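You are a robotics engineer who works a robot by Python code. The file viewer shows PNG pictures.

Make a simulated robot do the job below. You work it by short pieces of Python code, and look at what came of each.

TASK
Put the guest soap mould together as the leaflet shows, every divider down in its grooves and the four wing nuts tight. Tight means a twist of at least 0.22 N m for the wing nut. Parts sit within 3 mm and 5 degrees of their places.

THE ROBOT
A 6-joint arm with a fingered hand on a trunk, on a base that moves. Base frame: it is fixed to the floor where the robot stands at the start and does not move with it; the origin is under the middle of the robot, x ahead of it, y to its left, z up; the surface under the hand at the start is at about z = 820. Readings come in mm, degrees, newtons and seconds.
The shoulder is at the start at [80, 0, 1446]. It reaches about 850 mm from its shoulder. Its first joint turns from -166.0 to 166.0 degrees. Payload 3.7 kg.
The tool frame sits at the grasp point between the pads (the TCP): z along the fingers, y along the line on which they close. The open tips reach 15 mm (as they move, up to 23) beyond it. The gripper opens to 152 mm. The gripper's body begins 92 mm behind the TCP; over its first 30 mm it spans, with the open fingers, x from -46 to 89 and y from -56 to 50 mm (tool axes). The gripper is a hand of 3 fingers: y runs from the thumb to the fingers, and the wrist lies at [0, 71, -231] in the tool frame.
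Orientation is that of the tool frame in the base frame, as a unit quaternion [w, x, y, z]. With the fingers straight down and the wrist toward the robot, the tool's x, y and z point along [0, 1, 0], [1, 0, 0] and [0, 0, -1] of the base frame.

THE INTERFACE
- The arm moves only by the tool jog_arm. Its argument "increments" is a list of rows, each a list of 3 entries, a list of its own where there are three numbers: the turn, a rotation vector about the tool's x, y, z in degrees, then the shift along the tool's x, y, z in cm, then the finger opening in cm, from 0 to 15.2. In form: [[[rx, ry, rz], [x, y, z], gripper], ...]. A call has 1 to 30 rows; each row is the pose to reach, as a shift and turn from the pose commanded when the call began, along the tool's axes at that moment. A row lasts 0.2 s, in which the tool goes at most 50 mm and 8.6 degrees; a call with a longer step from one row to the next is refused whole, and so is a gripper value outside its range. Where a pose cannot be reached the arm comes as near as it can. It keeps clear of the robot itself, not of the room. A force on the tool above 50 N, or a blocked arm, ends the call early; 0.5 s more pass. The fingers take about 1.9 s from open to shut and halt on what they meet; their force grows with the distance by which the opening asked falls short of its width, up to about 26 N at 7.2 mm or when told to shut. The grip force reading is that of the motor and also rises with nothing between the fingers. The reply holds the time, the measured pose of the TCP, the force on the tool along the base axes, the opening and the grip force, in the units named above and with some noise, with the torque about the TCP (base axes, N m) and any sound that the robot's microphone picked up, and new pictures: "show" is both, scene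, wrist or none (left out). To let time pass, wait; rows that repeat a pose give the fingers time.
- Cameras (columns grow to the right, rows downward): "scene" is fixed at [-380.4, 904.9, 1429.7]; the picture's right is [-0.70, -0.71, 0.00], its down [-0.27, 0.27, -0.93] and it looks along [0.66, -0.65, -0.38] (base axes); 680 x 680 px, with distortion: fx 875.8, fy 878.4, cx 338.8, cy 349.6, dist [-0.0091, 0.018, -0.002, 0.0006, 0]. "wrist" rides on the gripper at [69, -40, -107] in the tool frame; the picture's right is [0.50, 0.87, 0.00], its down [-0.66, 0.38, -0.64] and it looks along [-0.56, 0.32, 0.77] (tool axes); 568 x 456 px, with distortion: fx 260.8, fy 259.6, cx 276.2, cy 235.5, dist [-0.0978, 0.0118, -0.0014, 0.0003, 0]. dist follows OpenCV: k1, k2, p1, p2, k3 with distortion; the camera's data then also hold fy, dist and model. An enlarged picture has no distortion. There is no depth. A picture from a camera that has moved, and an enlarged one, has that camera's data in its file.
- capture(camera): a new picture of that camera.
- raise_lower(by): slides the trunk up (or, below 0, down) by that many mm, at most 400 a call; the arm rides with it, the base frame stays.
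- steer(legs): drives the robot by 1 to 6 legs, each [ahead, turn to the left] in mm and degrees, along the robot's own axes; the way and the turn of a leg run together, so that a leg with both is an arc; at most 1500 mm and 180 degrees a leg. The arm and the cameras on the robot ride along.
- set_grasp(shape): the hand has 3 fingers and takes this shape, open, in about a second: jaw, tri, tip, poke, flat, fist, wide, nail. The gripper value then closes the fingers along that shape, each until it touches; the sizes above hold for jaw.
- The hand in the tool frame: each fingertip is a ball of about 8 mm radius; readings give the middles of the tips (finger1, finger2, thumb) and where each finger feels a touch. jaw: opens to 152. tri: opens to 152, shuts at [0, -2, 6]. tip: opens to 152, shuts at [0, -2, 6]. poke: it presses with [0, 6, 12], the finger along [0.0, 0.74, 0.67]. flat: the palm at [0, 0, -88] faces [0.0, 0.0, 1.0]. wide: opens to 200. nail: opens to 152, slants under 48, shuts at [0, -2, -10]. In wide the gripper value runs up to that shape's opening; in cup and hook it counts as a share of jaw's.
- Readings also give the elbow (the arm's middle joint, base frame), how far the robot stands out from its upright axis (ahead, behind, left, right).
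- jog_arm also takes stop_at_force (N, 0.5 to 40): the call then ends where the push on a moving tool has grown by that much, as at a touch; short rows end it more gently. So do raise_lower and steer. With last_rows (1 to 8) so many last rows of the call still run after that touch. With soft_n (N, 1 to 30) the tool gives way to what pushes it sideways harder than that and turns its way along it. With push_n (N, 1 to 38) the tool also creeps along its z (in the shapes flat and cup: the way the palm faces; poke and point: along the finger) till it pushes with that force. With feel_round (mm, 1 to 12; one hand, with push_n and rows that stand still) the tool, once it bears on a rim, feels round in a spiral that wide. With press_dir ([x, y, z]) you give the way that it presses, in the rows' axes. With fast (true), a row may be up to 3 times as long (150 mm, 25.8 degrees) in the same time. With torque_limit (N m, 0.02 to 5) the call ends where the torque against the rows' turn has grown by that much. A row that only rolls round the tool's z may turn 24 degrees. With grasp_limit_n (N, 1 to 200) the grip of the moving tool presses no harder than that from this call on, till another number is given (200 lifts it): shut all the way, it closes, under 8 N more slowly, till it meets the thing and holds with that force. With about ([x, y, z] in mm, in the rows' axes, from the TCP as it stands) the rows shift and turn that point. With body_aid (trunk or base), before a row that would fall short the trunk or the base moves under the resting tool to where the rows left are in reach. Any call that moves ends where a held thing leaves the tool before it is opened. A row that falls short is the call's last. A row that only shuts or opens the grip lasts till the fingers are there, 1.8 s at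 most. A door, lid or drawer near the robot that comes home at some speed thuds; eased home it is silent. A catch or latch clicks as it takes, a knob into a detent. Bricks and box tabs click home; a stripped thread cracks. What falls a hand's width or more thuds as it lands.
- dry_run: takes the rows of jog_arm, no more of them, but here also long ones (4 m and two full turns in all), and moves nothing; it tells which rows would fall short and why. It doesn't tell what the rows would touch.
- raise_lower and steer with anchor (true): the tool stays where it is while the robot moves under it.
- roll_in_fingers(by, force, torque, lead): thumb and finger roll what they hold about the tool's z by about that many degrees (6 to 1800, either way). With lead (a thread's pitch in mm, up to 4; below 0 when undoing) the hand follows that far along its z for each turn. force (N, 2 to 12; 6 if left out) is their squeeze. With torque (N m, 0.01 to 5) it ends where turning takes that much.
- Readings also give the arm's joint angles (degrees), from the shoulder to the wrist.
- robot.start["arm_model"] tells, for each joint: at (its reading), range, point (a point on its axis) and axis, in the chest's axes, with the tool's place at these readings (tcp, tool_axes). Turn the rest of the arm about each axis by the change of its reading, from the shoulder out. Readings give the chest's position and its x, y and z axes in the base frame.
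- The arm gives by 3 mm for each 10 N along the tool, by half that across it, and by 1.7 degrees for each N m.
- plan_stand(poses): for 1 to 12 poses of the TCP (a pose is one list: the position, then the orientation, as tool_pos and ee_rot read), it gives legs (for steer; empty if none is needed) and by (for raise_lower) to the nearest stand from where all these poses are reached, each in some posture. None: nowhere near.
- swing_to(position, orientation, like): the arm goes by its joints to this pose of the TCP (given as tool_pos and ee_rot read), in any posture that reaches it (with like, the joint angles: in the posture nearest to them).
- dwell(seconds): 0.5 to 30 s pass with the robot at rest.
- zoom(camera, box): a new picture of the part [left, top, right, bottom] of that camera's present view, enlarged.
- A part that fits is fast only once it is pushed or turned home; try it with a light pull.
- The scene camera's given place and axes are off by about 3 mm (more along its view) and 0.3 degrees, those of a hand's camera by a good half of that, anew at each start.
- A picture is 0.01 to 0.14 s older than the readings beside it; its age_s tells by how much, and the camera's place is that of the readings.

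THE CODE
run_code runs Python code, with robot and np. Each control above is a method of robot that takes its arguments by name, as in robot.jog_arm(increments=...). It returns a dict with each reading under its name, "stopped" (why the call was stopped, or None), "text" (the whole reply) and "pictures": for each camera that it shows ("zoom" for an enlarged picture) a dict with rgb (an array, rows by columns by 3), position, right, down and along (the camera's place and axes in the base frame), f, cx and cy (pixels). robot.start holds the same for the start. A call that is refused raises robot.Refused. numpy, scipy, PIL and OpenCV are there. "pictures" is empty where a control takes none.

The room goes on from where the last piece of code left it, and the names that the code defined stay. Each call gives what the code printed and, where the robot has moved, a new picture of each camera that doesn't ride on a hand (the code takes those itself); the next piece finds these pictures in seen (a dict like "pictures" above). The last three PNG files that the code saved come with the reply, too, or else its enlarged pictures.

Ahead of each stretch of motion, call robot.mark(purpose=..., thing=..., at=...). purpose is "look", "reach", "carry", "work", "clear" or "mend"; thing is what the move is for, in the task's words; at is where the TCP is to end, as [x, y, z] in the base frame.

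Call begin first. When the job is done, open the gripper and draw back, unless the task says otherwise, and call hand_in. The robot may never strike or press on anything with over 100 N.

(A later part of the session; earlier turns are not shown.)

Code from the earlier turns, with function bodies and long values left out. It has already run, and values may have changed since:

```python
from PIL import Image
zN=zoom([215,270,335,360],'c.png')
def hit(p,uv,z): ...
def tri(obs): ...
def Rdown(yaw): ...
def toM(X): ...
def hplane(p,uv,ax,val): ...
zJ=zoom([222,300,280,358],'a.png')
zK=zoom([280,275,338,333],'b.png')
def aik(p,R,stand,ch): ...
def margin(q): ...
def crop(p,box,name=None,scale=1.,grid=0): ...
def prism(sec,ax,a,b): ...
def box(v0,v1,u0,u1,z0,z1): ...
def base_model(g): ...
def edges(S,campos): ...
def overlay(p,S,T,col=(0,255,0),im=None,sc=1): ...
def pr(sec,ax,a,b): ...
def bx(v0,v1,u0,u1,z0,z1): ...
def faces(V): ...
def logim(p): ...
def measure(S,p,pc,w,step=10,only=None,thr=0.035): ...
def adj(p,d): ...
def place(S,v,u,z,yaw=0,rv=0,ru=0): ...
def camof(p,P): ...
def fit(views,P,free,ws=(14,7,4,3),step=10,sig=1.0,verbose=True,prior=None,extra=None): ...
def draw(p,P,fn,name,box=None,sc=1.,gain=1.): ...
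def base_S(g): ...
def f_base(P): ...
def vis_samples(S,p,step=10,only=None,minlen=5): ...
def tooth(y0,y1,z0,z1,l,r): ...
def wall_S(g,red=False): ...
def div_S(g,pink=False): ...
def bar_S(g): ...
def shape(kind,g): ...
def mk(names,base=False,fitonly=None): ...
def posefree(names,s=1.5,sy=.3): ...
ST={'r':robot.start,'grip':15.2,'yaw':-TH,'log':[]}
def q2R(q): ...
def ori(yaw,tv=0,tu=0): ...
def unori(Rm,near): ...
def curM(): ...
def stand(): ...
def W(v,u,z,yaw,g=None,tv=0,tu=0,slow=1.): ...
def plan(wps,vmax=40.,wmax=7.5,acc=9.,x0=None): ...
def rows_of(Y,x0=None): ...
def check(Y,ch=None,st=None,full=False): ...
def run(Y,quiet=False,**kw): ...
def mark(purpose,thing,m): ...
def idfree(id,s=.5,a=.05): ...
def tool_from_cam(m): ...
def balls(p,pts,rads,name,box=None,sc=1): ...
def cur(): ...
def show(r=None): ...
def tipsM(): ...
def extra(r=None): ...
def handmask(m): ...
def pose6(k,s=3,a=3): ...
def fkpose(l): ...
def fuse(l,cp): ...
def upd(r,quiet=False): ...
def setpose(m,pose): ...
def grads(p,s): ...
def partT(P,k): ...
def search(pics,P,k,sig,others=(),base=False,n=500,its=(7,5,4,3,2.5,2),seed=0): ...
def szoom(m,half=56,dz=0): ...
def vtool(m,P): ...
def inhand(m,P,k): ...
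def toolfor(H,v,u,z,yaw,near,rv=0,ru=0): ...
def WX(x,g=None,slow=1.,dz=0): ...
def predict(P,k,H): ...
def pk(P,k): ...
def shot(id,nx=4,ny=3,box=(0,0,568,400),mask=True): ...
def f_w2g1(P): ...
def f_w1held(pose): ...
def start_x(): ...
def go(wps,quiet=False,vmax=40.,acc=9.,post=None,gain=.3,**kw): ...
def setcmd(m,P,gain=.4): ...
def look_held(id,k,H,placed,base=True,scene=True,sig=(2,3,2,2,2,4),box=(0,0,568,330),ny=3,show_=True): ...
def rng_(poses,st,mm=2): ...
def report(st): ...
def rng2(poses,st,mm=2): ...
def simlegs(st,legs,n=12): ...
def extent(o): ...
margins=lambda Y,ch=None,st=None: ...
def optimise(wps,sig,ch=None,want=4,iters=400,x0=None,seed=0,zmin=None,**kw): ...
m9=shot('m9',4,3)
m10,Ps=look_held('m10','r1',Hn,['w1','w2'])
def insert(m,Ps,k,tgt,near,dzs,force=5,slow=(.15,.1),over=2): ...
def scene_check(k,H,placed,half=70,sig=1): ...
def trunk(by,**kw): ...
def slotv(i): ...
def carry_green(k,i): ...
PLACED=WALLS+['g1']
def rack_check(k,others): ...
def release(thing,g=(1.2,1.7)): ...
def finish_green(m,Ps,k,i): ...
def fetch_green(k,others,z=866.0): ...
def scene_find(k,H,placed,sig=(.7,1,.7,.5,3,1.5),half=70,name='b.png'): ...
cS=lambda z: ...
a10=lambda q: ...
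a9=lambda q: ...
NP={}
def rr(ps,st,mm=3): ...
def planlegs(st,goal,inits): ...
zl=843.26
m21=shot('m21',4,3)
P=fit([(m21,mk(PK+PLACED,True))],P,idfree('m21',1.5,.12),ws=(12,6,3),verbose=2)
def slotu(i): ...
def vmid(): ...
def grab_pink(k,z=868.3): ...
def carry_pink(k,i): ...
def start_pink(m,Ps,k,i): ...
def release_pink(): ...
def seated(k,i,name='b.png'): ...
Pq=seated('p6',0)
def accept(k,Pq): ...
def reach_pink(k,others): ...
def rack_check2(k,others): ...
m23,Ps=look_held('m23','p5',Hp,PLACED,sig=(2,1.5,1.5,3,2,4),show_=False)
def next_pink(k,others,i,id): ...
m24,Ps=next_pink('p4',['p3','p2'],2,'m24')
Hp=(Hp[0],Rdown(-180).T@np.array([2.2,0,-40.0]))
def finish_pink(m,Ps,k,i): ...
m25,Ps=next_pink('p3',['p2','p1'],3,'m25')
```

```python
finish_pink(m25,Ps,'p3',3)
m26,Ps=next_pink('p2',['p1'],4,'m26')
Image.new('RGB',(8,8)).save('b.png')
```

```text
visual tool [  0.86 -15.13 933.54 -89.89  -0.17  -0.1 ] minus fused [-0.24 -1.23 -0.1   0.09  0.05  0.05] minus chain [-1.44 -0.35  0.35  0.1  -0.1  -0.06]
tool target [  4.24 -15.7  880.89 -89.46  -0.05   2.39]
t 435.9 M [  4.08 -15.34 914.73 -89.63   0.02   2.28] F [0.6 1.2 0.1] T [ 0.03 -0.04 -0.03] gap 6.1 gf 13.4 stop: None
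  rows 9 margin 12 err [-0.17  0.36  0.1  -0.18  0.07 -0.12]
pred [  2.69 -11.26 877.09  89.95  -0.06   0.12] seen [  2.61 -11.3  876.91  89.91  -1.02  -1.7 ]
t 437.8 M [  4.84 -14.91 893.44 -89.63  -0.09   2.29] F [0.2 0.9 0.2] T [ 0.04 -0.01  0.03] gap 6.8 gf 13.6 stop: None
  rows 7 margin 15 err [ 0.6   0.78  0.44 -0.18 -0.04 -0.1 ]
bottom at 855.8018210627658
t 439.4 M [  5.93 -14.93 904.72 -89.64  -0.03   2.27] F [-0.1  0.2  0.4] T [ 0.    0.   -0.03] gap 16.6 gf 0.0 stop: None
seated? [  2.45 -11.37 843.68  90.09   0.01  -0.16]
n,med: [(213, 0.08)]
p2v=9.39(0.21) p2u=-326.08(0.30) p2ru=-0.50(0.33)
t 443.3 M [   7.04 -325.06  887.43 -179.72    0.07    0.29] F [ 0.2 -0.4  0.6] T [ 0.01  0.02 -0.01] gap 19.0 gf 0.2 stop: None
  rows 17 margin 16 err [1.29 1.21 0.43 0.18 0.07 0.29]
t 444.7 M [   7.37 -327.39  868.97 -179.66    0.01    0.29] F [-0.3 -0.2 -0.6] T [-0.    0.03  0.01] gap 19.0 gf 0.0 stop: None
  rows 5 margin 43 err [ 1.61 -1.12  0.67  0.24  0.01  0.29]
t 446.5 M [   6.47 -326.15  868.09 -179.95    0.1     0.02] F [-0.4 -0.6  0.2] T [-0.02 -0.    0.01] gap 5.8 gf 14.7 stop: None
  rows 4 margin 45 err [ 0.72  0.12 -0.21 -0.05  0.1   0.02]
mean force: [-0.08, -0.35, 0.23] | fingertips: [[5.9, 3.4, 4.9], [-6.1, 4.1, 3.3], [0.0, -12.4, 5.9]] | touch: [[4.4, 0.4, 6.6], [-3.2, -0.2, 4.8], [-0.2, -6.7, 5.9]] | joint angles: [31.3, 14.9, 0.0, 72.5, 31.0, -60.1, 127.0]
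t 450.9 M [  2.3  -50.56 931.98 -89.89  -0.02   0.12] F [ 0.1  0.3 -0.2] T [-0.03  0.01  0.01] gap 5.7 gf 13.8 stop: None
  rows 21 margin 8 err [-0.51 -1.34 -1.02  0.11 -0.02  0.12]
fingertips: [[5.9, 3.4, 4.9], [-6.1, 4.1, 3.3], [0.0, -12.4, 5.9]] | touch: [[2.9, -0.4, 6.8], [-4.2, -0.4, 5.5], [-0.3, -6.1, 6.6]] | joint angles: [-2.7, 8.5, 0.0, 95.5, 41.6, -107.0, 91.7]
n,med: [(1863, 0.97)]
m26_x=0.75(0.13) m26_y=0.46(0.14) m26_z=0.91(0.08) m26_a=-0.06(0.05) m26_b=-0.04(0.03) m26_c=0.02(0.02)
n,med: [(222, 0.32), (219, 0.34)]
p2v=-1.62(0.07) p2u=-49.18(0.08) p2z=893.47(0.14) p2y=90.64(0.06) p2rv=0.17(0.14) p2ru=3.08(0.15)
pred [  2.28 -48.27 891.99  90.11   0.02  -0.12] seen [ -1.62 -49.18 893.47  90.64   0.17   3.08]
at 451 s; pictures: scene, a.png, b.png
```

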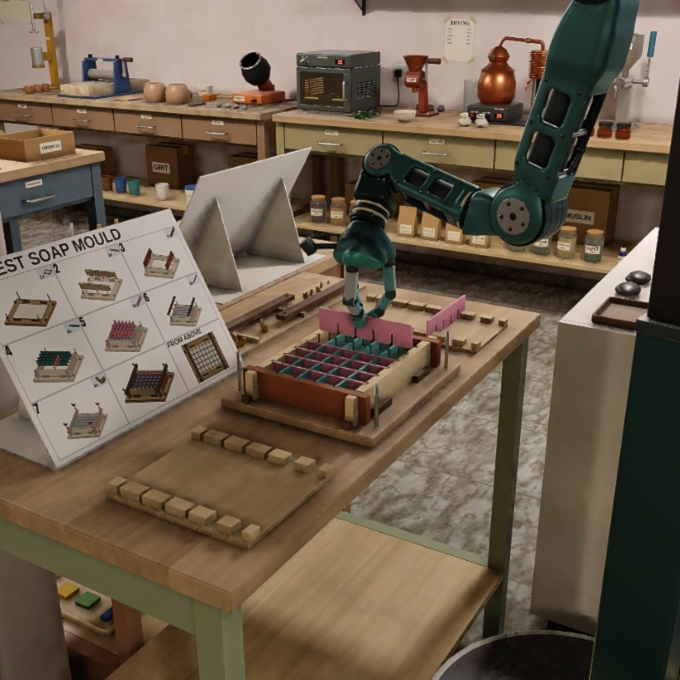

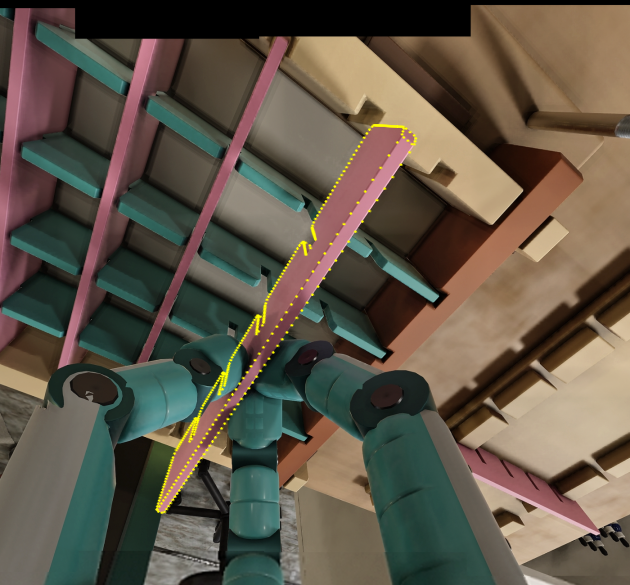

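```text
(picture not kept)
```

```python
finish_pink(m26,Ps,'p2',4)
m27,Ps=next_pink('p1',[],5,'m27')
Image.new('RGB',(8,8)).save('b.png')
```

```text
visual tool [  1.72 -51.66 931.67 -89.93  -0.08   0.1 ] minus fused [-0.58 -1.1  -0.32 -0.04 -0.06 -0.02] minus chain [-0.93 -2.04 -1.03  0.03 -0.08  0.07]
tool target [  6.02 -50.16 881.28 -90.45   0.08   3.18]
t 453.4 M [  6.16 -47.9  914.17 -90.24  -0.13   2.88] F [-0.2  0.4 -0.4] T [ 0.01 -0.01 -0.03] gap 5.7 gf 13.9 stop: None
  rows 10 margin 8 err [ 0.14  2.27 -0.85  0.21 -0.21 -0.3 ]
pred [  2.8  -43.55 876.14  90.34   0.2    0.3 ] seen [  1.69 -43.45 876.26  89.84   0.06  -0.29]
t 455.2 M [  6.5  -49.32 893.01 -90.48   0.19   2.99] F [0.6 1.1 0.2] T [ 0.02 -0.04  0.01] gap 5.8 gf 14.1 stop: None
  rows 7 margin 12 err [ 0.49  0.84  0.01 -0.03  0.12 -0.19]
bottom at 854.9726686348301
t 456.5 M [  5.87 -50.37 904.98 -90.45   0.1    2.96] F [ 0.4 -0.2 -0.2] T [ 0.   -0.02  0.  ] gap 20.2 gf 0.1 stop: None
seated? [  3.08 -45.66 843.3   89.94   0.07  -0.44]
n,med: [(251, 0.09)]
p1v=-28.80(0.16) p1u=-326.32(0.27) p1ru=0.04(0.26)
t 460.3 M [ -31.26 -325.05  887.1  -179.73   -0.04   -0.1 ] F [ 0.3 -0.3  0.5] T [-0.   -0.01 -0.01] gap 20.0 gf 0.1 stop: None
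  rows 17 margin 13 err [ 1.06  1.22  0.1   0.17 -0.04 -0.1 ]
t 461.7 M [ -33.13 -324.97  868.11 -180.17   -0.13    0.03] F [-0.2 -0.3 -0.5] T [-0.02  0.01  0.04] gap 20.0 gf 0.1 stop: None
  rows 5 margin 46 err [-0.8   1.3  -0.19 -0.27 -0.13  0.03]
t 463.2 M [ -31.96 -325.95  868.26 -180.18   -0.1    -0.1 ] F [-0.4  0.3 -0.2] T [-0.01  0.03 -0.02] gap 4.8 gf 14.3 stop: None
  rows 4 margin 48 err [ 0.37  0.32 -0.04 -0.28 -0.1  -0.1 ]
mean force: [0.02, 0.23, 0.28] | fingertips: [[7.2, 4.7, 4.4], [-6.5, 4.1, 4.6], [0.6, -11.3, 5.6]] | touch: [[4.7, -0.3, 4.5], [-3.2, -0.3, 4.5], [0.3, -6.4, 6.1]] | joint angles: [35.4, 9.8, 0.0, 79.8, 31.8, -64.0, 124.6]
t 468.0 M [  2.34 -84.23 934.38 -89.88  -0.    -0.09] F [-0.6 -1.1 -0.3] T [0.   0.   0.03] gap 4.8 gf 13.7 stop: None
  rows 21 margin 5 err [-0.47 -0.95  1.38  0.12 -0.   -0.09]
fingertips: [[7.2, 4.7, 4.4], [-5.4, 3.0, 5.4], [0.6, -11.3, 5.6]] | touch: [[4.5, -0.6, 4.2], [-4.1, 0.1, 4.3], [0.4, -5.9, 5.6]] | joint angles: [2.5, 9.7, 0.0, 94.4, 41.4, -110.4, 87.7]
n,med: [(1694, 0.91)]
m27_x=0.21(0.13) m27_y=0.65(0.15) m27_z=0.61(0.11) m27_a=-0.10(0.05) m27_b=-0.03(0.03) m27_c=0.15(0.03)
n,med: [(221, 0.32), (217, 0.39)]
p1v=-0.19(0.07) p1u=-82.35(0.08) p1z=896.34(0.15) p1y=89.87(0.06) p1rv=0.71(0.16) p1ru=2.63(0.15)
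pred [  2.33 -82.09 894.38  90.12   0.     0.09] seen [ -0.19 -82.35 896.34  89.87   0.71   2.63]
at 468 s; pictures: scene, a.png, b.png
```

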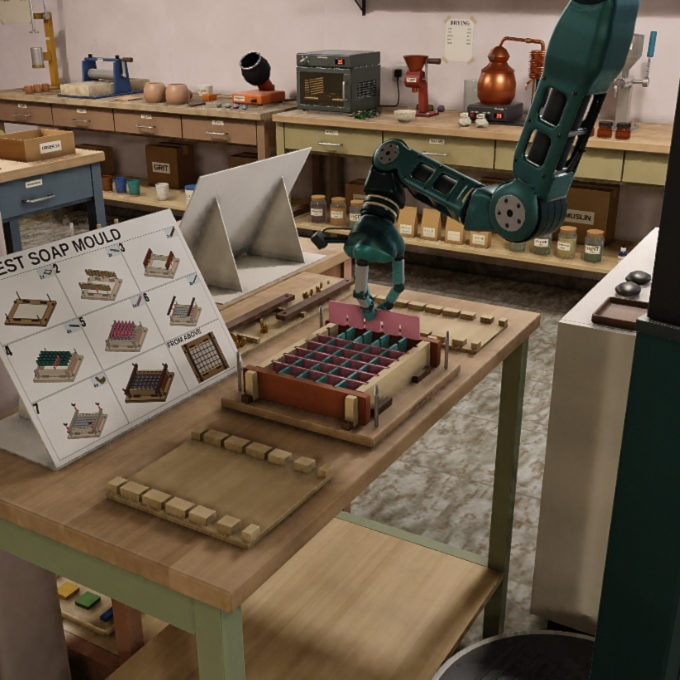

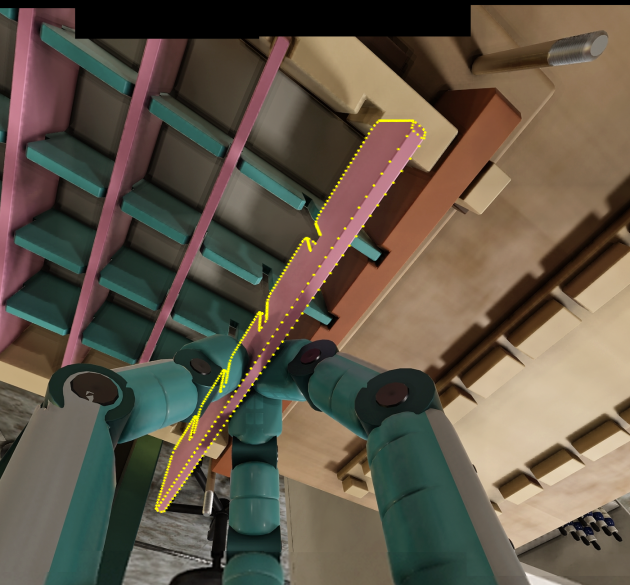

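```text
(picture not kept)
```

```python
finish_pink(m27,Ps,'p1',5)
P.update(B1v=256.8,B1u=-314.6,B1y=0,B1z=838.2,B2v=311.6,B2u=-154.5,B2y=0,B2z=838.2)
fB=mk(['B1','B2'])
zb1=szoom([290,-250,845],50);zb3=szoom([262,-400,845],40)
vb=[(m21,fB),(m10,fB),(zN,fB),(zK,fB),(zJ,fB),(zb1,fB),(zb3,fB)]
Pq=fit(vb,P,{k+a:s for k in ('B1','B2') for a,s in (('v',2),('u',3),('y',1),('z',2),('rv',.5))}|{'bw':1,'bL':4,'bH':1},ws=(10,6,3))
draw(m21,Pq,fB,'a.png',(0,0,1100,1300),.6,1.2);draw(zb3,Pq,fB,'c.png')
```

```text
visual tool [  1.49 -84.9  934.47 -90.01  -0.05  -0.2 ] minus fused [-0.85 -0.68  0.09 -0.13 -0.05 -0.11] minus chain [-1.18 -1.34  1.05 -0.05 -0.05 -0.18]
tool target [  4.04 -83.97 881.25 -89.74   0.65   2.43]
t 470.3 M [  5.33 -82.21 915.06 -89.73   0.81   2.55] F [-0.2 -0.7 -0.1] T [-0.01 -0.02  0.01] gap 4.8 gf 14.2 stop: None
  rows 9 margin 5 err [1.3  1.77 0.07 0.01 0.15 0.12]
pred [  4.21 -77.83 877.08  90.13  -0.15  -0.12] seen [  3.77 -78.21 876.98  89.95  -0.02  -1.07]
t 472.0 M [  3.99 -82.99 892.86 -89.73   0.85   2.57] F [-0.1  1.5 -0.2] T [ 0.    0.   -0.01] gap 4.8 gf 14.5 stop: None
  rows 7 margin 8 err [-0.04  0.98 -0.14  0.01  0.2   0.14]
bottom at 854.87346148299
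t 473.8 M [  5.18 -83.11 905.5  -89.77   0.95   2.55] F [0.5 0.2 0. ] T [-0.01  0.    0.01] gap 18.3 gf 0.0 stop: None
seated? [  3.22 -79.76 843.5   89.9    0.05  -0.38]
n,med: [(293, 0.27), (127, 1.07), (266, 0.11), (151, 0.36), (124, 0.24), (286, 0.21), (153, 0.42)]
B1v=257.73(0.08) B1u=-314.20(0.42) B1y=0.63(0.07) B1z=837.37(0.09) B1rv=0.62(0.06) B2v=311.97(0.11) B2u=-154.93(0.38) B2y=0.05(0.06) B2z=838.10(0.10) B2rv=-0.05(0.05) bw=21.99(0.07) bL=279.18(0.75) bH=9.50(0.07)
at 474 s; pictures: scene, b.png, a.png, c.png
```

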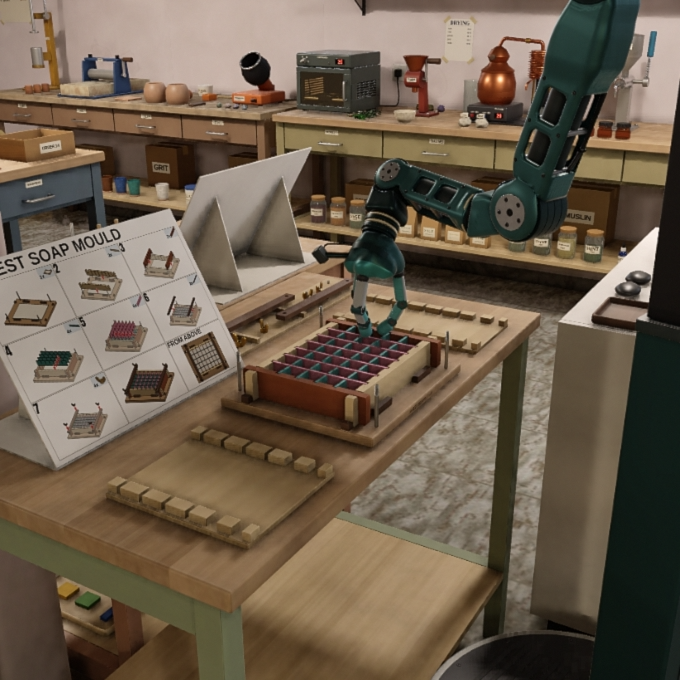

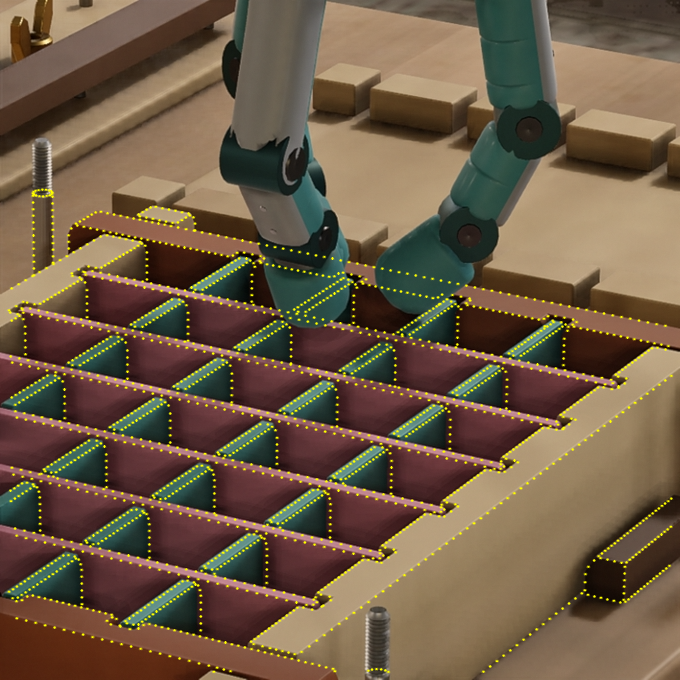

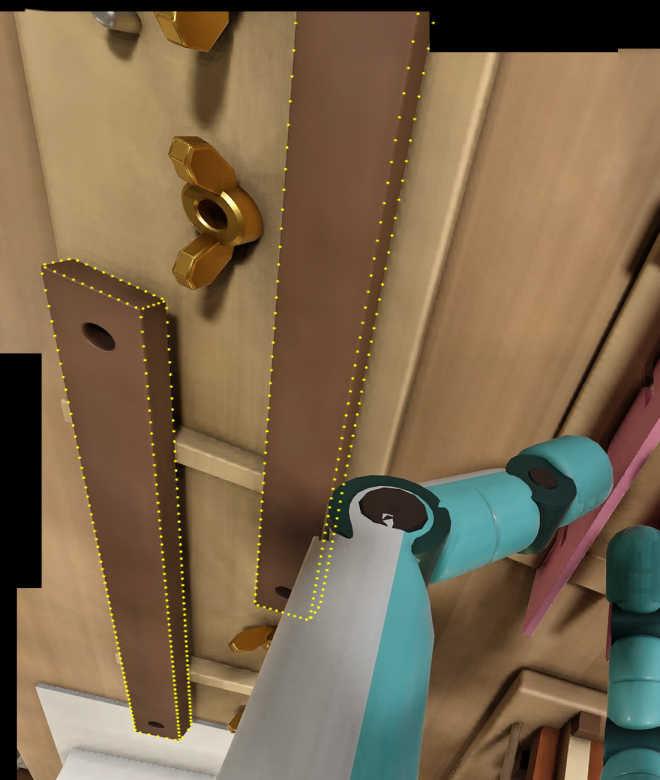

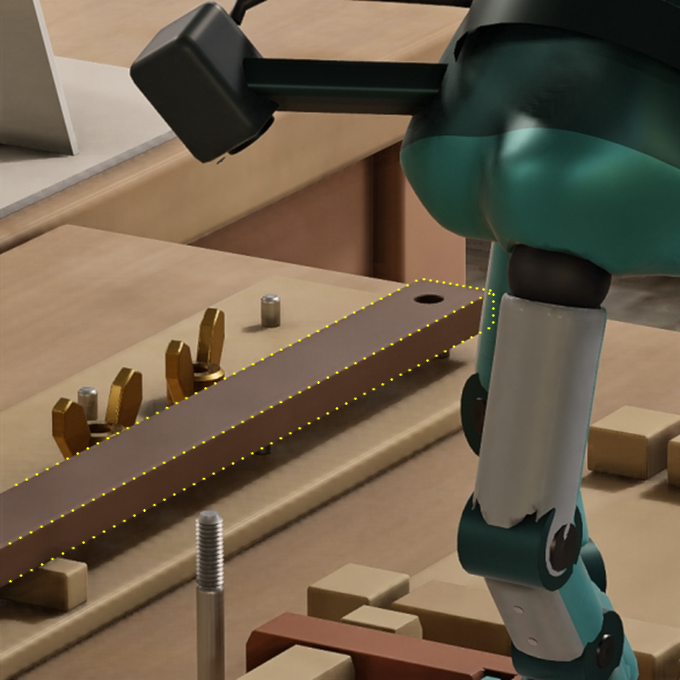

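```python
for k in Pq:
    if k[:2] in ('B1','B2') or k in ('bw','bL','bH'): P[k]=Pq[k]
def nut_S(g):
    R,h=g['nR'],g['nh'];an=np.arange(16)*np.pi/8
    S=[pr([(R*np.cos(t),R*np.sin(t)) for t in an],2,0,h)]
    pol=[(g['a0'],g['z0']),(g['a1'],g['z0']),(g['a2'],g['z2']),(g['a3'],g['z3']),(g['a4'],g['z3']),(g['a5'],g['z5']),(g['a0'],g['z6'])]
    for s in (1,-1): S.append(pr([(s*a,z) for a,z in pol],1,-g['nt']/2,g['nt']/2))
    return S
_shape=shape
def shape(kind,g): return nut_S(g) if kind=='n' else _shape(kind,g)
ND=dict(nR=6.5,nh=9,nt=4,a0=5.5,z0=2.5,a1=8.5,a2=16,z2=15,a3=14.5,z3=23,a4=11.5,a5=7,z5=16,z6=8.5)
P.update(ND)
for n,yw in (('n1',10),('n2',55),('n3',100),('n4',-50)): P.update({n+'v':NP[n][0],n+'u':NP[n][1],n+'z':829.3,n+'y':yw})
print([ (n,[toM(hit(cS(z),q,852)).round(1) for q in qs]) for n,z,qs in (('n1',zJ,[(140,395),(260,440)]),('n2',zJ,[(457,228),(522,283)]),('n3',zK,[(280,210),(367,167)]),('n4',zK,[(435,128),(487,82)]))])
crop(m21,(230,190,490,520),'a.png',2.5);
```

```text
[('n1', [array([267.6, -41.3, 852. ]), array([239.9, -35.2, 852. ])]), ('n2', [array([ 268.8, -128.2,  852. ]), array([ 244.9, -112.6,  852. ])]), ('n3', [array([ 284.4, -303.7,  852. ]), array([ 284.1, -332. ,  852. ])]), ('n4', [array([ 285.5, -357.4,  852. ]), array([ 291.7, -385.3,  852. ])])]
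at 474 s; pictures: a.png
```

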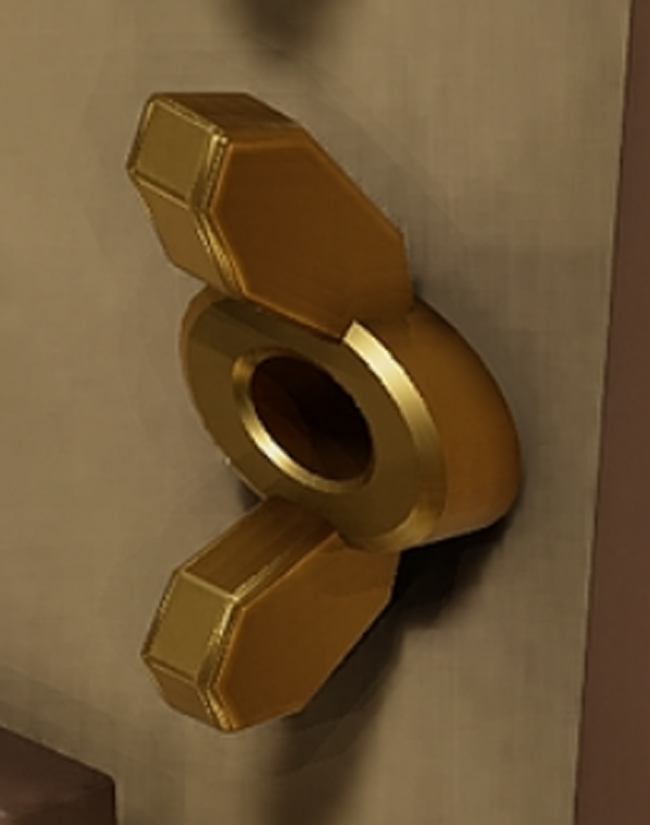

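```python
c21=camof(m21,P);a21=lambda q:(np.array(q)+.5)/2.5-.5+(230,190)
print('hub',tri([(cS(zK),(328,246)),(c21,a21((311,420)))])[1],toM(tri([(cS(zK),(328,246)),(c21,a21((311,420)))])[0]))
hub=toM(tri([(cS(zK),(328,246)),(c21,a21((311,420)))])[0])
for q in [(228,140),(212,212),(245,297),(345,335),(410,310),(405,235),(300,130),(240,600),(212,690),(232,730),(300,712),(390,598),(395,552),(335,535)]:
    print(q,(hplane(c21,a21(q),0,hub[0]-2)-[hub[0],hub[1],0])[1:])
print('rim',[np.linalg.norm((toM(hit(c21,a21(q),hub[2]))-hub)[:2]).round(2) for q in [(415,460),(205,360),(372,450),(252,380),(235,385)]])
```

```text
hub [0.23, 0.23] [ 288.99 -325.92  838.14]
(228, 140) [-17.46 848.66]
(212, 212) [-13.84 850.03]
(245, 297) [ -9.21 847.55]
(345, 335) [ -6.39 838.84]
(410, 310) [ -7.4  832.62]
(405, 235) [-11.88 833.29]
(300, 130) [-17.91 842.86]
(240, 600) [  8.55 848.45]
(212, 690) [ 13.82 851.08]
(232, 730) [ 16.91 849.4 ]
(300, 712) [ 17.24 843.02]
(390, 598) [ 11.19 833.98]
(395, 552) [  8.08 833.56]
(335, 535) [  5.92 839.65]
rim [np.float64(5.63), np.float64(6.05), np.float64(3.16), np.float64(3.53), np.float64(4.45)]
at 474 s; pictures: none, as the robot has not moved
```

```python
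def nut_S(g):
    R,h=g['nR'],g['nh'];an=np.arange(16)*np.pi/8
    S=[pr([(R*np.cos(t),R*np.sin(t)) for t in an],2,0,h)]
    pol=[(g['a0'],g['z0']),(g['a1'],g['z1']),(g['a2'],g['z2']),(g['a3'],g['z3']),(g['a4'],g['z4']),(g['a5'],g['z5']),(g['a0'],g['z6'])]
    for s in (1,-1): S.append(pr([(s*a,z) for a,z in pol],1,-g['nt']/2,g['nt']/2))
    return S
ND=dict(nR=7,nh=9.6,nt=4.2,a0=6,z0=4,a1=11.3,z1=5,a2=17.6,z2=14.6,a3=17.2,z3=20.6,a4=13.8,z4=22.2,a5=8.8,z5=19.5,z6=9.5)
P.update(ND);P['nz0']=828.3
for n,pos,yw in (('n1',(258,-43),-12.4),('n2',(261.5,-124.5),-33),('n3',(289,-325.9),90),('n4',(292,-380),-77.5)): P.update({n+'v':pos[0],n+'u':pos[1],n+'z':828.4,n+'y':yw})
NUT=['n1','n2','n3','n4'];fN=mk(NUT+['B1','B2'],False,NUT)
zn1=szoom([258,-43,840],12);zn2=szoom([261,-124,840],12)
vb=[(p,fN) for p in (m21,m10,m9,zJ,zK,zn1,zn2,zb3)]
Pq=dict(P)
for n in NUT: Pq=search([p for p,_ in vb],Pq,n,[1.5,1.5,.1,4,.01,.01],others=['B1','B2'],n=120,its=(4,3,2))
def same_z(Q): return np.array([Q[n+'z']-Q['n3z'] for n in NUT])/.05
Pq=fit(vb,Pq,{n+a:s for n in NUT for a,s in (('v',3),('u',3),('y',6),('z',1))}|{k:.6 for k in ND},ws=(6,4,3),step=5,extra=same_z)
draw(m21,Pq,fN,'a.png',(180,0,520,520),1.5);draw(zJ,Pq,fN,'b.png');draw(zK,Pq,fN,'c.png',(200,40,600,320),1.5)
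```

```text
n,med: [(190, 0.86), (89, 1.17), (68, 0.45), (452, 0.67), (297, 0.52), (372, 0.58), (390, 0.69), (200, 0.42)]
n1v=258.59(0.13) n1u=-44.63(0.17) n1y=-13.42(0.22) n1z=827.59(0.11) n2v=261.28(0.12) n2u=-126.52(0.17) n2y=-33.47(0.16) n2z=827.58(0.10) n3v=289.47(0.05) n3u=-325.62(0.06) n3y=88.96(0.23) n3z=827.58(0.10) n4v=293.67(0.08) n4u=-378.71(0.10) n4y=-77.67(0.26) n4z=827.58(0.10) nR=7.46(0.04) nh=9.36(0.09) nt=3.33(0.05) a0=5.34(0.21) z0=3.59(0.50) a1=11.66(0.16) z1=4.23(0.15) a2=17.92(0.11) z2=13.37(0.14) a3=17.81(0.10) z3=20.53(0.11) a4=13.84(0.11) z4=22.30(0.10) a5=8.98(0.11) z5=19.43(0.12) z6=9.81(0.51)
at 474 s; pictures: a.png, b.png, c.png
```

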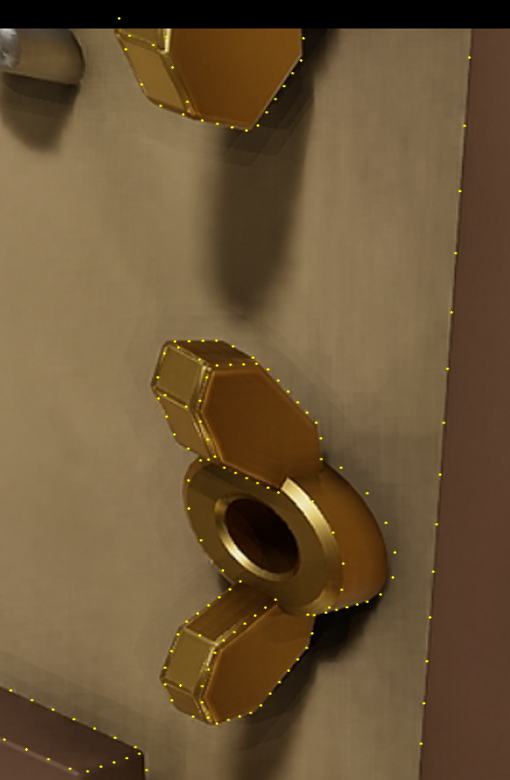

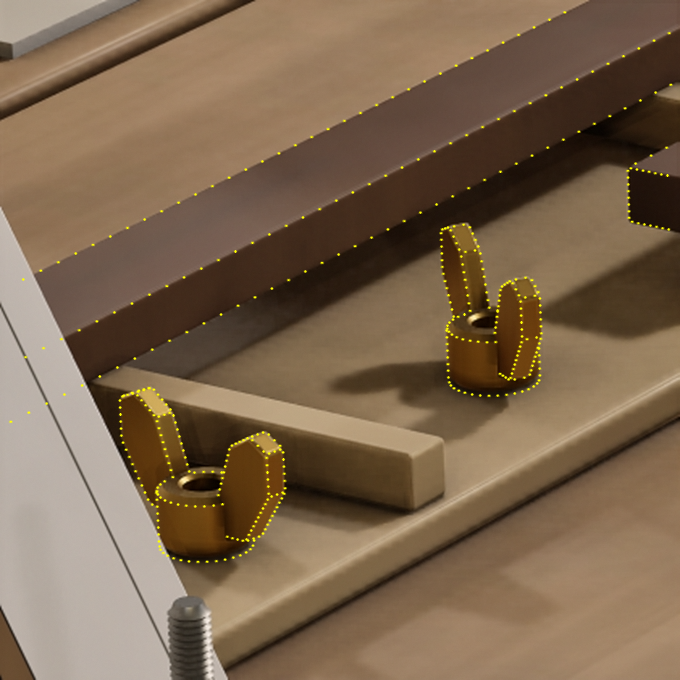

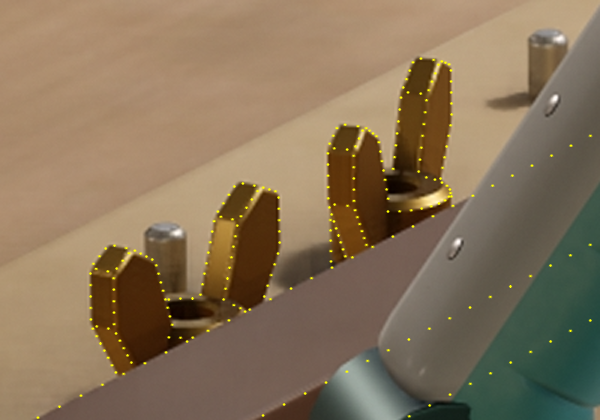

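```python
for k in Pq:
    if k[0]=='n' and k not in ('nf','nz','nw','ncl','ncr') or k in ND: P[k]=Pq[k]
st,ch=stand();v,u=P['B2v']-6.5,P['B2u']
for z in (847,872): print([ (c,aik([v,u,z],ori(180,0,2),st,c).round(0)[[2,4,5]].tolist()) for c in (1230,1240,1250)])
drop=ch-1240
mark('reach','clamp bar',[v,u,847])
r=go([W(40,-100,945,-108,2.6),W(200,-140,1050,-160,4.0),W(v,u,872+drop,-179.95,4.0,tu=2)])
trunk(-float(round(drop,1)))
m28=shot('m28',4,3);fT=mk(['B1','B2']+NUT)
P=fit([(m28,fT)],P,idfree('m28',1.5,.12),ws=(14,7,4,3),verbose=2)
draw(m28,P,fT,'a.png',(0,0,2200,1500),.55,1.2);setcmd(m28,P,.6)
```

```text
Traceback (most recent call last):
  File "code96", line 5, in <module>
    for z in (847,872): print([ (c,aik([v,u,z],ori(180,0,2),st,c).round(0)[[2,4,5]].tolist()) for c in (1230,1240,1250)])
                                   ^^^^^^^^^^^^^^^^^^^^^^^^^^^^^^^^^^^^
AttributeError: 'NoneType' object has no attribute 'round'
at 474 s; pictures: none, as the robot has not moved
```

```python
print(st,ch)
for tu in (0,3,6,9):
    print(tu,[(c,[None if q is None else q.round(1)[[2,5]].tolist() for q in [aik([v,u,z],ori(180,0,tu),st,c) for z in (847,870)]]) for c in (1190,1205,1220,1235)])
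```

```text
(np.float64(-418.13185858270344), np.float64(-44.56283045999096), np.float64(-12.496353560882543)) 1466.3
0 [(1190, [[38.5, 169.7], [41.8, 170.2]]), (1205, [[35.7, 169.3], [39.8, 169.9]]), (1220, [[32.0, 168.8], [37.3, 169.5]]), (1235, [[26.8, 168.1], [34.1, 169.1]])]
3 [(1190, [[36.6, 168.9], [40.1, 169.7]]), (1205, [[33.5, 168.2], [38.0, 169.2]]), (1220, [[29.3, 167.4], [35.3, 168.6]]), (1235, [[22.8, 166.1], [31.7, 167.9]])]
6 [(1190, [[34.2, 167.9], [38.0, 169.1]]), (1205, [[30.6, 167.0], [35.7, 168.4]]), (1220, [[25.5, 165.6], [32.6, 167.5]]), (1235, [None, [28.5, 166.4]])]
9 [(1190, [[31.0, 166.7], [35.5, 168.3]]), (1205, [[26.5, 165.3], [32.8, 167.3]]), (1220, [[17.9, 162.7], [29.1, 166.1]]), (1235, [None, [23.6, 164.4]])]
at 474 s; pictures: none, as the robot has not moved
```

```python
print([(l['chest position'],l['trunk travel left (down, up)']) for l in ST['log'][-12:]])
drop=ch-1228
mark('reach','clamp bar',[v,u,847])
r=go([W(40,-100,945,-108,2.6),W(200,-140,1055,-160,4.0),W(v,u,872+drop,-179.95,4.0,tu=1)])
drop=curM()[2]-872
trunk(-float(round(drop,1)))
m28=shot('m28',4,3);fT=mk(['B1','B2']+NUT)
P=fit([(m28,fT)],P,idfree('m28',1.5,.12),ws=(14,7,4,3),verbose=2)
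draw(m28,P,fT,'a.png',(0,0,2200,1500),.55,1.2);setcmd(m28,P,.6)
```

```text
[([156.7, -184.4, 1466.3], [-826.0, 14.0]), ([157.0, -184.4, 1466.3], [-826.0, 14.0]), ([157.0, -184.5, 1466.3], [-826.0, 14.0]), ([156.4, -184.5, 1466.3], [-826.0, 14.0]), ([156.7, -184.5, 1466.3], [-826.0, 14.0]), ([156.8, -184.5, 1466.3], [-826.0, 14.0]), ([156.9, -184.6, 1466.3], [-826.0, 14.0]), ([157.1, -184.5, 1466.3], [-826.0, 14.0]), ([156.8, -184.5, 1466.3], [-826.0, 14.0]), ([156.9, -184.6, 1466.3], [-826.0, 14.0]), ([156.9, -184.2, 1466.3], [-826.0, 14.0]), ([156.8, -184.5, 1466.3], [-826.0, 14.0])]
t 477.5 M [ 305.   -156.16 1110.23 -179.89   -0.25    1.14] F [-0.3  0.6 -0.8] T [-0.01  0.    0.03] gap 41.0 gf 0.0 stop: None
  rows 17 margin 3 err [-0.47 -1.23 -0.07  0.06 -0.25  0.14]
t 480.7 M [ 303.81 -157.02  873.34 -179.82   -0.19    1.14] F [-0.7 -0.3 -0.3] T [-0.01 -0.02 -0.03] gap 41.0 gf 0.1 stop: None
chain err [-1.51 -1.72  1.26  0.11 -0.11  0.1 ] ((np.float64(-418.58053295735124), np.float64(-47.85656562019046), np.float64(-12.496353560882543)), np.float64(1228.2))
n,med: [(245, 0.59)]
m28_x=-0.57(0.29) m28_y=-1.48(0.35) m28_z=-0.12(0.32) m28_a=-0.01(0.10) m28_b=-0.02(0.09) m28_c=-0.02(0.07)
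visual tool [ 304.94 -157.72  872.49 -179.82   -0.17    1.16] minus fused [ 1.13 -0.7  -0.85  0.    0.01  0.02] minus chain [-0.39 -2.42  0.41  0.12 -0.1   0.12]
at 481 s; pictures: scene, a.png
```

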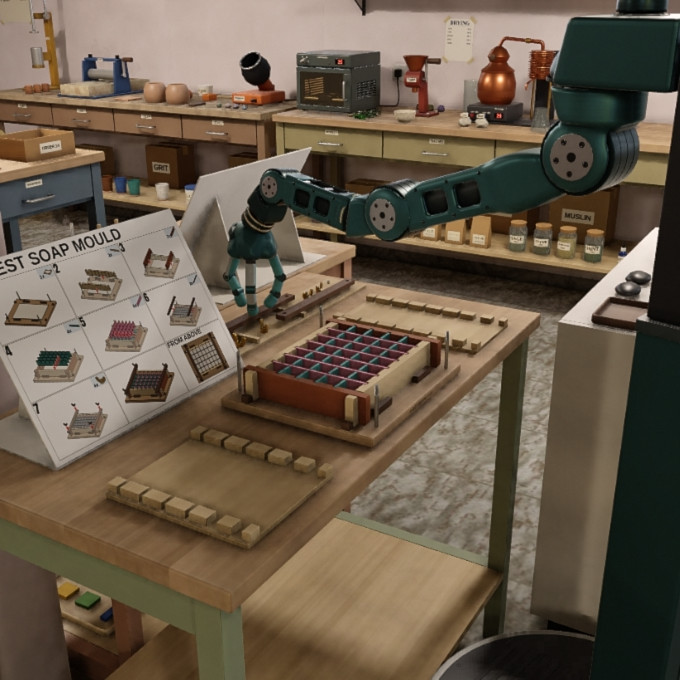

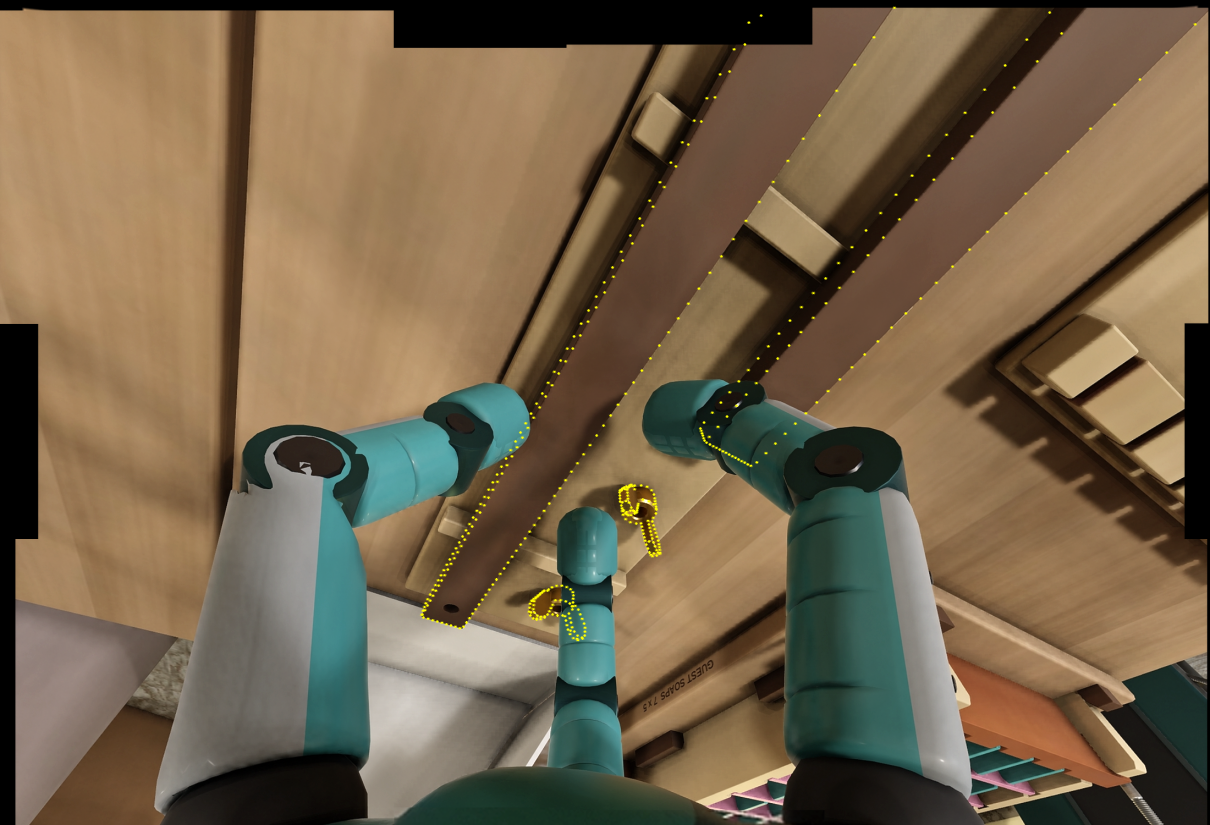

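```python
r=go([W(v,u,860,-179.95,tu=1,slow=.2),W(v,u,847.3,-179.95,tu=1,slow=.1)],stop_at_force=4);print(tipsM())
if r['stopped'] is None:
    x=start_x();r=go([np.r_[x,g] for g in (3.0,0,0,0)],grasp_limit_n=10);extra();print(tipsM())
m29=shot('m29',3,2,(60,0,508,330));Pt=fit([(m29,mk(['B1','B2']+NUT,False,['B1']+NUT))],P,idfree('m29',.8,.08),ws=(8,4,3),verbose=2)
za=szoom([300,-190,850],50);fw=mk(['B1','B2']+NUT,False,['B2'])
Ps=search([m29,za],Pt,'B2',[3,1,1,2,.5,4],others=['B1'],n=250,its=(6,4,3,2));Ps=fit([(m29,fw),(za,fw)],Ps,pose6('B2',2,2),ws=(5,3))
draw(m29,Ps,fw,'a.png',(500,0,1900,1300),.55,1.3);draw(za,Ps,fw,'b.png')
```

```text
t 482.3 M [ 304.41 -154.72  846.67 -179.86   -0.26    1.15] F [ 0.4 -0.1  0.9] T [ 0.    0.   -0.01] gap 41.0 gf 0.1 stop: None
  rows 6 margin 3 err [-1.06  0.21 -0.63  0.09 -0.26  0.15]
[[ 291.14 -179.62  840.02]
 [ 290.43 -129.64  841.23]
 [ 331.98 -154.14  840.75]]
t 483.7 M [ 304.27 -154.84  846.68 -179.81   -0.22    1.09] F [-0.4  0.3  0.3] T [-0.02 -0.   -0.02] gap 31.1 gf 9.7 stop: None
  rows 4 margin 4 err [-0.88  0.03 -0.43  0.12 -0.15  0.05]
mean force: [-0.2, -0.27, 0.27] | fingertips: [[13.9, 7.8, 2.6], [-13.7, 8.1, 2.7], [0.5, -25.1, 5.7]] | touch: [[13.9, 3.3, 3.7], [-13.8, 3.1, 3.7], [-0.6, -19.3, 6.5]] | joint angles: [-3.1, 63.1, 0.0, 28.6, 8.8, -52.8, 167.9]
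[[ 296.5  -168.71  843.84]
 [ 296.11 -141.11  844.27]
 [ 329.35 -155.14  840.87]]
n,med: [(147, 0.6)]
m29_x=-0.63(0.23) m29_y=-1.21(0.24) m29_z=0.03(0.53) m29_a=-0.00(0.07) m29_b=0.01(0.07) m29_c=-0.06(0.06)
n,med: [(104, 0.45), (113, 0.19)]
B2v=313.38(0.07) B2u=-155.54(0.67) B2z=839.13(0.10) B2y=0.07(0.05) B2rv=0.05(0.08) B2ru=4.99(0.51)
at 484 s; pictures: scene, a.png, b.png
```

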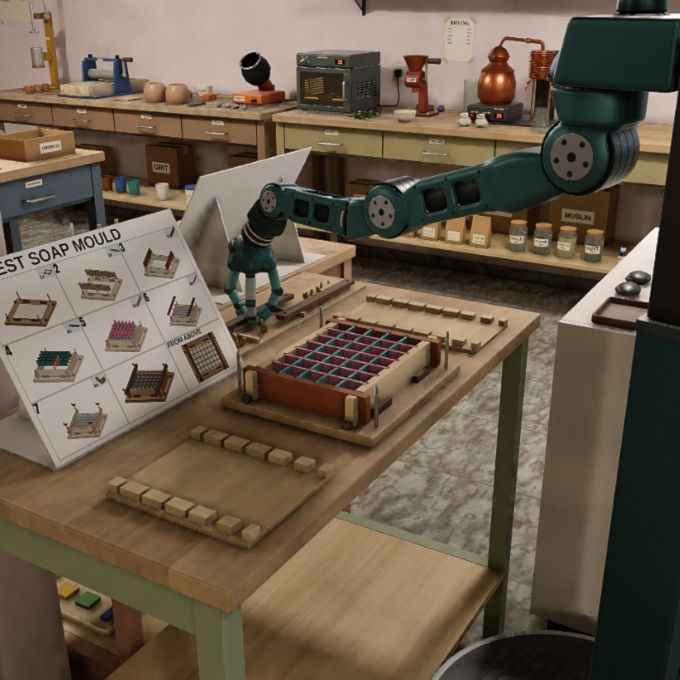

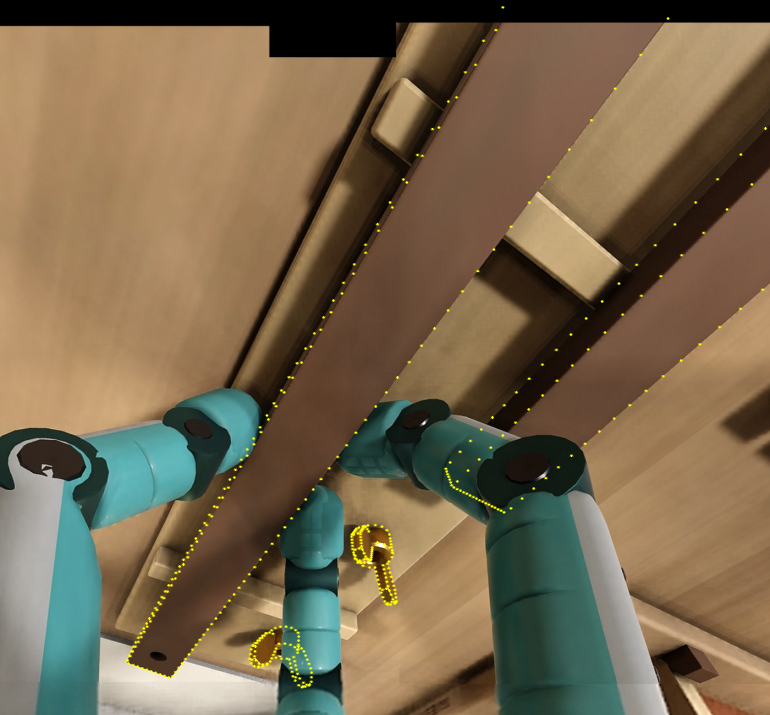

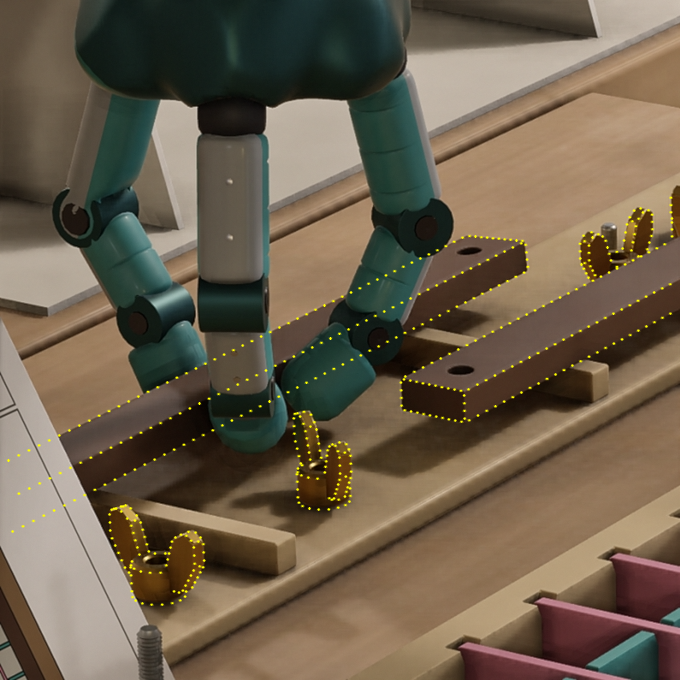

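```python
def bar_S(g):
    an=np.arange(16)*np.pi/8
    return [bx(-g['bw']/2,g['bw']/2,-g['bL']/2,g['bL']/2,0,g['bH'])]+[pr([(g['hr']*np.cos(t),s*g['hu']+g['hr']*np.sin(t)) for t in an],2,g['bH']-.2,g['bH']+.13) for s in (1,-1)]
P.update(hr=3.7,hu=124.3);Ps.update(hr=3.7,hu=124.3)
Pq=fit([(p,mk(['B1','B2'])) for p in (m21,m28,zN,zK,zb1,zb3)],P,{k+a:s for k in ('B1','B2') for a,s in (('v',1),('u',1),('y',.3),('z',.5),('rv',.3))}|{'bw':.3,'bL':1,'bH':.5,'hr':1,'hu':1},ws=(5,3),step=5)
for k in ('bw','bL','bH','hr','hu','B1v','B1u','B1y','B1z','B1rv'): P[k]=Ps[k]=Pq[k]
Hb=inhand(m29,Ps,'B2')
mark('carry','clamp bar',[3,122,893])
trunk(118);extra()
x=toolfor(Hb,P['bv'],P['bu']+P['tu'],916,90+P['byaw'],-90);print(x)
r=go([W(230,-110,960,-160,tu=1),W(90,50,950,-108,tv=x[4]*.8,tu=x[5]*.8),W(x[0],x[1],938,x[3],None,x[4],x[5]),WX(x,slow=.4)],vmax=34,acc=7);extra()
m30,Ps=look_held('m30','B2',Hb,PLACED,sig=(1.5,1.5,1.5,1,1.5,3),show_=False)
za=szoom([3,130,905],90);draw(za,Ps,mk(['B2'],True),'b.png',sc=1.3);draw(m30,Ps,mk(['B2'],True),'a.png',(300,0,1900,1400),.55,1.2)
```

```text
n,med: [(337, 0.24), (198, 0.46), (293, 0.14), (218, 0.39), (334, 0.25), (178, 0.36)]
B1v=257.71(0.05) B1u=-314.11(0.20) B1y=0.64(0.04) B1z=837.35(0.07) B1rv=0.63(0.04) B2v=311.95(0.05) B2u=-155.03(0.17) B2y=0.06(0.03) B2z=838.10(0.08) B2rv=-0.04(0.03) bw=21.94(0.06) bL=279.08(0.35) bH=9.53(0.07) hr=3.90(0.11) hu=124.59(0.21)
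t 486.1 M [ 305.49 -155.11  964.58 -179.87   -0.13    1.14] F [-0.6  0.2  0.3] T [ 0.03 -0.01  0.01] gap 30.9 gf 9.5 stop: None
chain err [ 0.61 -0.25 -0.4   0.02 -0.01  0.08] ((np.float64(-417.87802514330593), np.float64(-47.9370812783273), np.float64(-12.496353560882543)), np.float64(1343.5))
fingertips: [[13.9, 7.8, 2.6], [-13.7, 8.1, 2.7], [0.5, -25.1, 5.7]] | touch: [[13.6, 2.5, 4.5], [-14.4, 2.6, 4.4], [0.7, -18.7, 5.7]] | joint angles: [-3.1, 62.9, 0.0, 29.7, 8.7, -53.5, 168.2]
[  2.28 121.52 922.01 -89.68  -1.07   4.79]
t 490.5 M [  3.03 121.78 919.56 -89.82  -0.96   4.7 ] F [ 0.2 -0.3 -0.8] T [-0.02 -0.01  0.01] gap 30.5 gf 10.1 stop: None
  rows 20 margin 5 err [ 0.75  0.26 -2.46 -0.15  0.11 -0.09]
fingertips: [[13.9, 7.8, 2.6], [-13.7, 8.1, 2.7], [0.5, -25.1, 5.7]] | touch: [[13.9, 2.1, 4.4], [-14.3, 1.4, 5.1], [-0.8, -19.6, 6.0]] | joint angles: [-28.1, 15.5, 0.0, 109.2, 44.9, -105.1, 125.8]
n,med: [(1302, 0.79)]
m30_x=-0.30(0.12) m30_y=-1.21(0.18) m30_z=0.65(0.11) m30_a=-0.03(0.05) m30_b=-0.15(0.04) m30_c=-0.00(0.03)
n,med: [(114, 0.38), (181, 0.39)]
B2v=3.84(0.57) B2u=132.00(0.08) B2z=912.85(0.12) B2y=90.12(0.05) B2rv=-0.35(0.08) B2ru=-0.67(0.51)
pred [  3.31 130.46 913.53  89.95  -0.1    0.09] seen [  3.84 132.   912.85  90.12  -0.35  -0.67]
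at 490 s; pictures: scene, b.png, a.png
```

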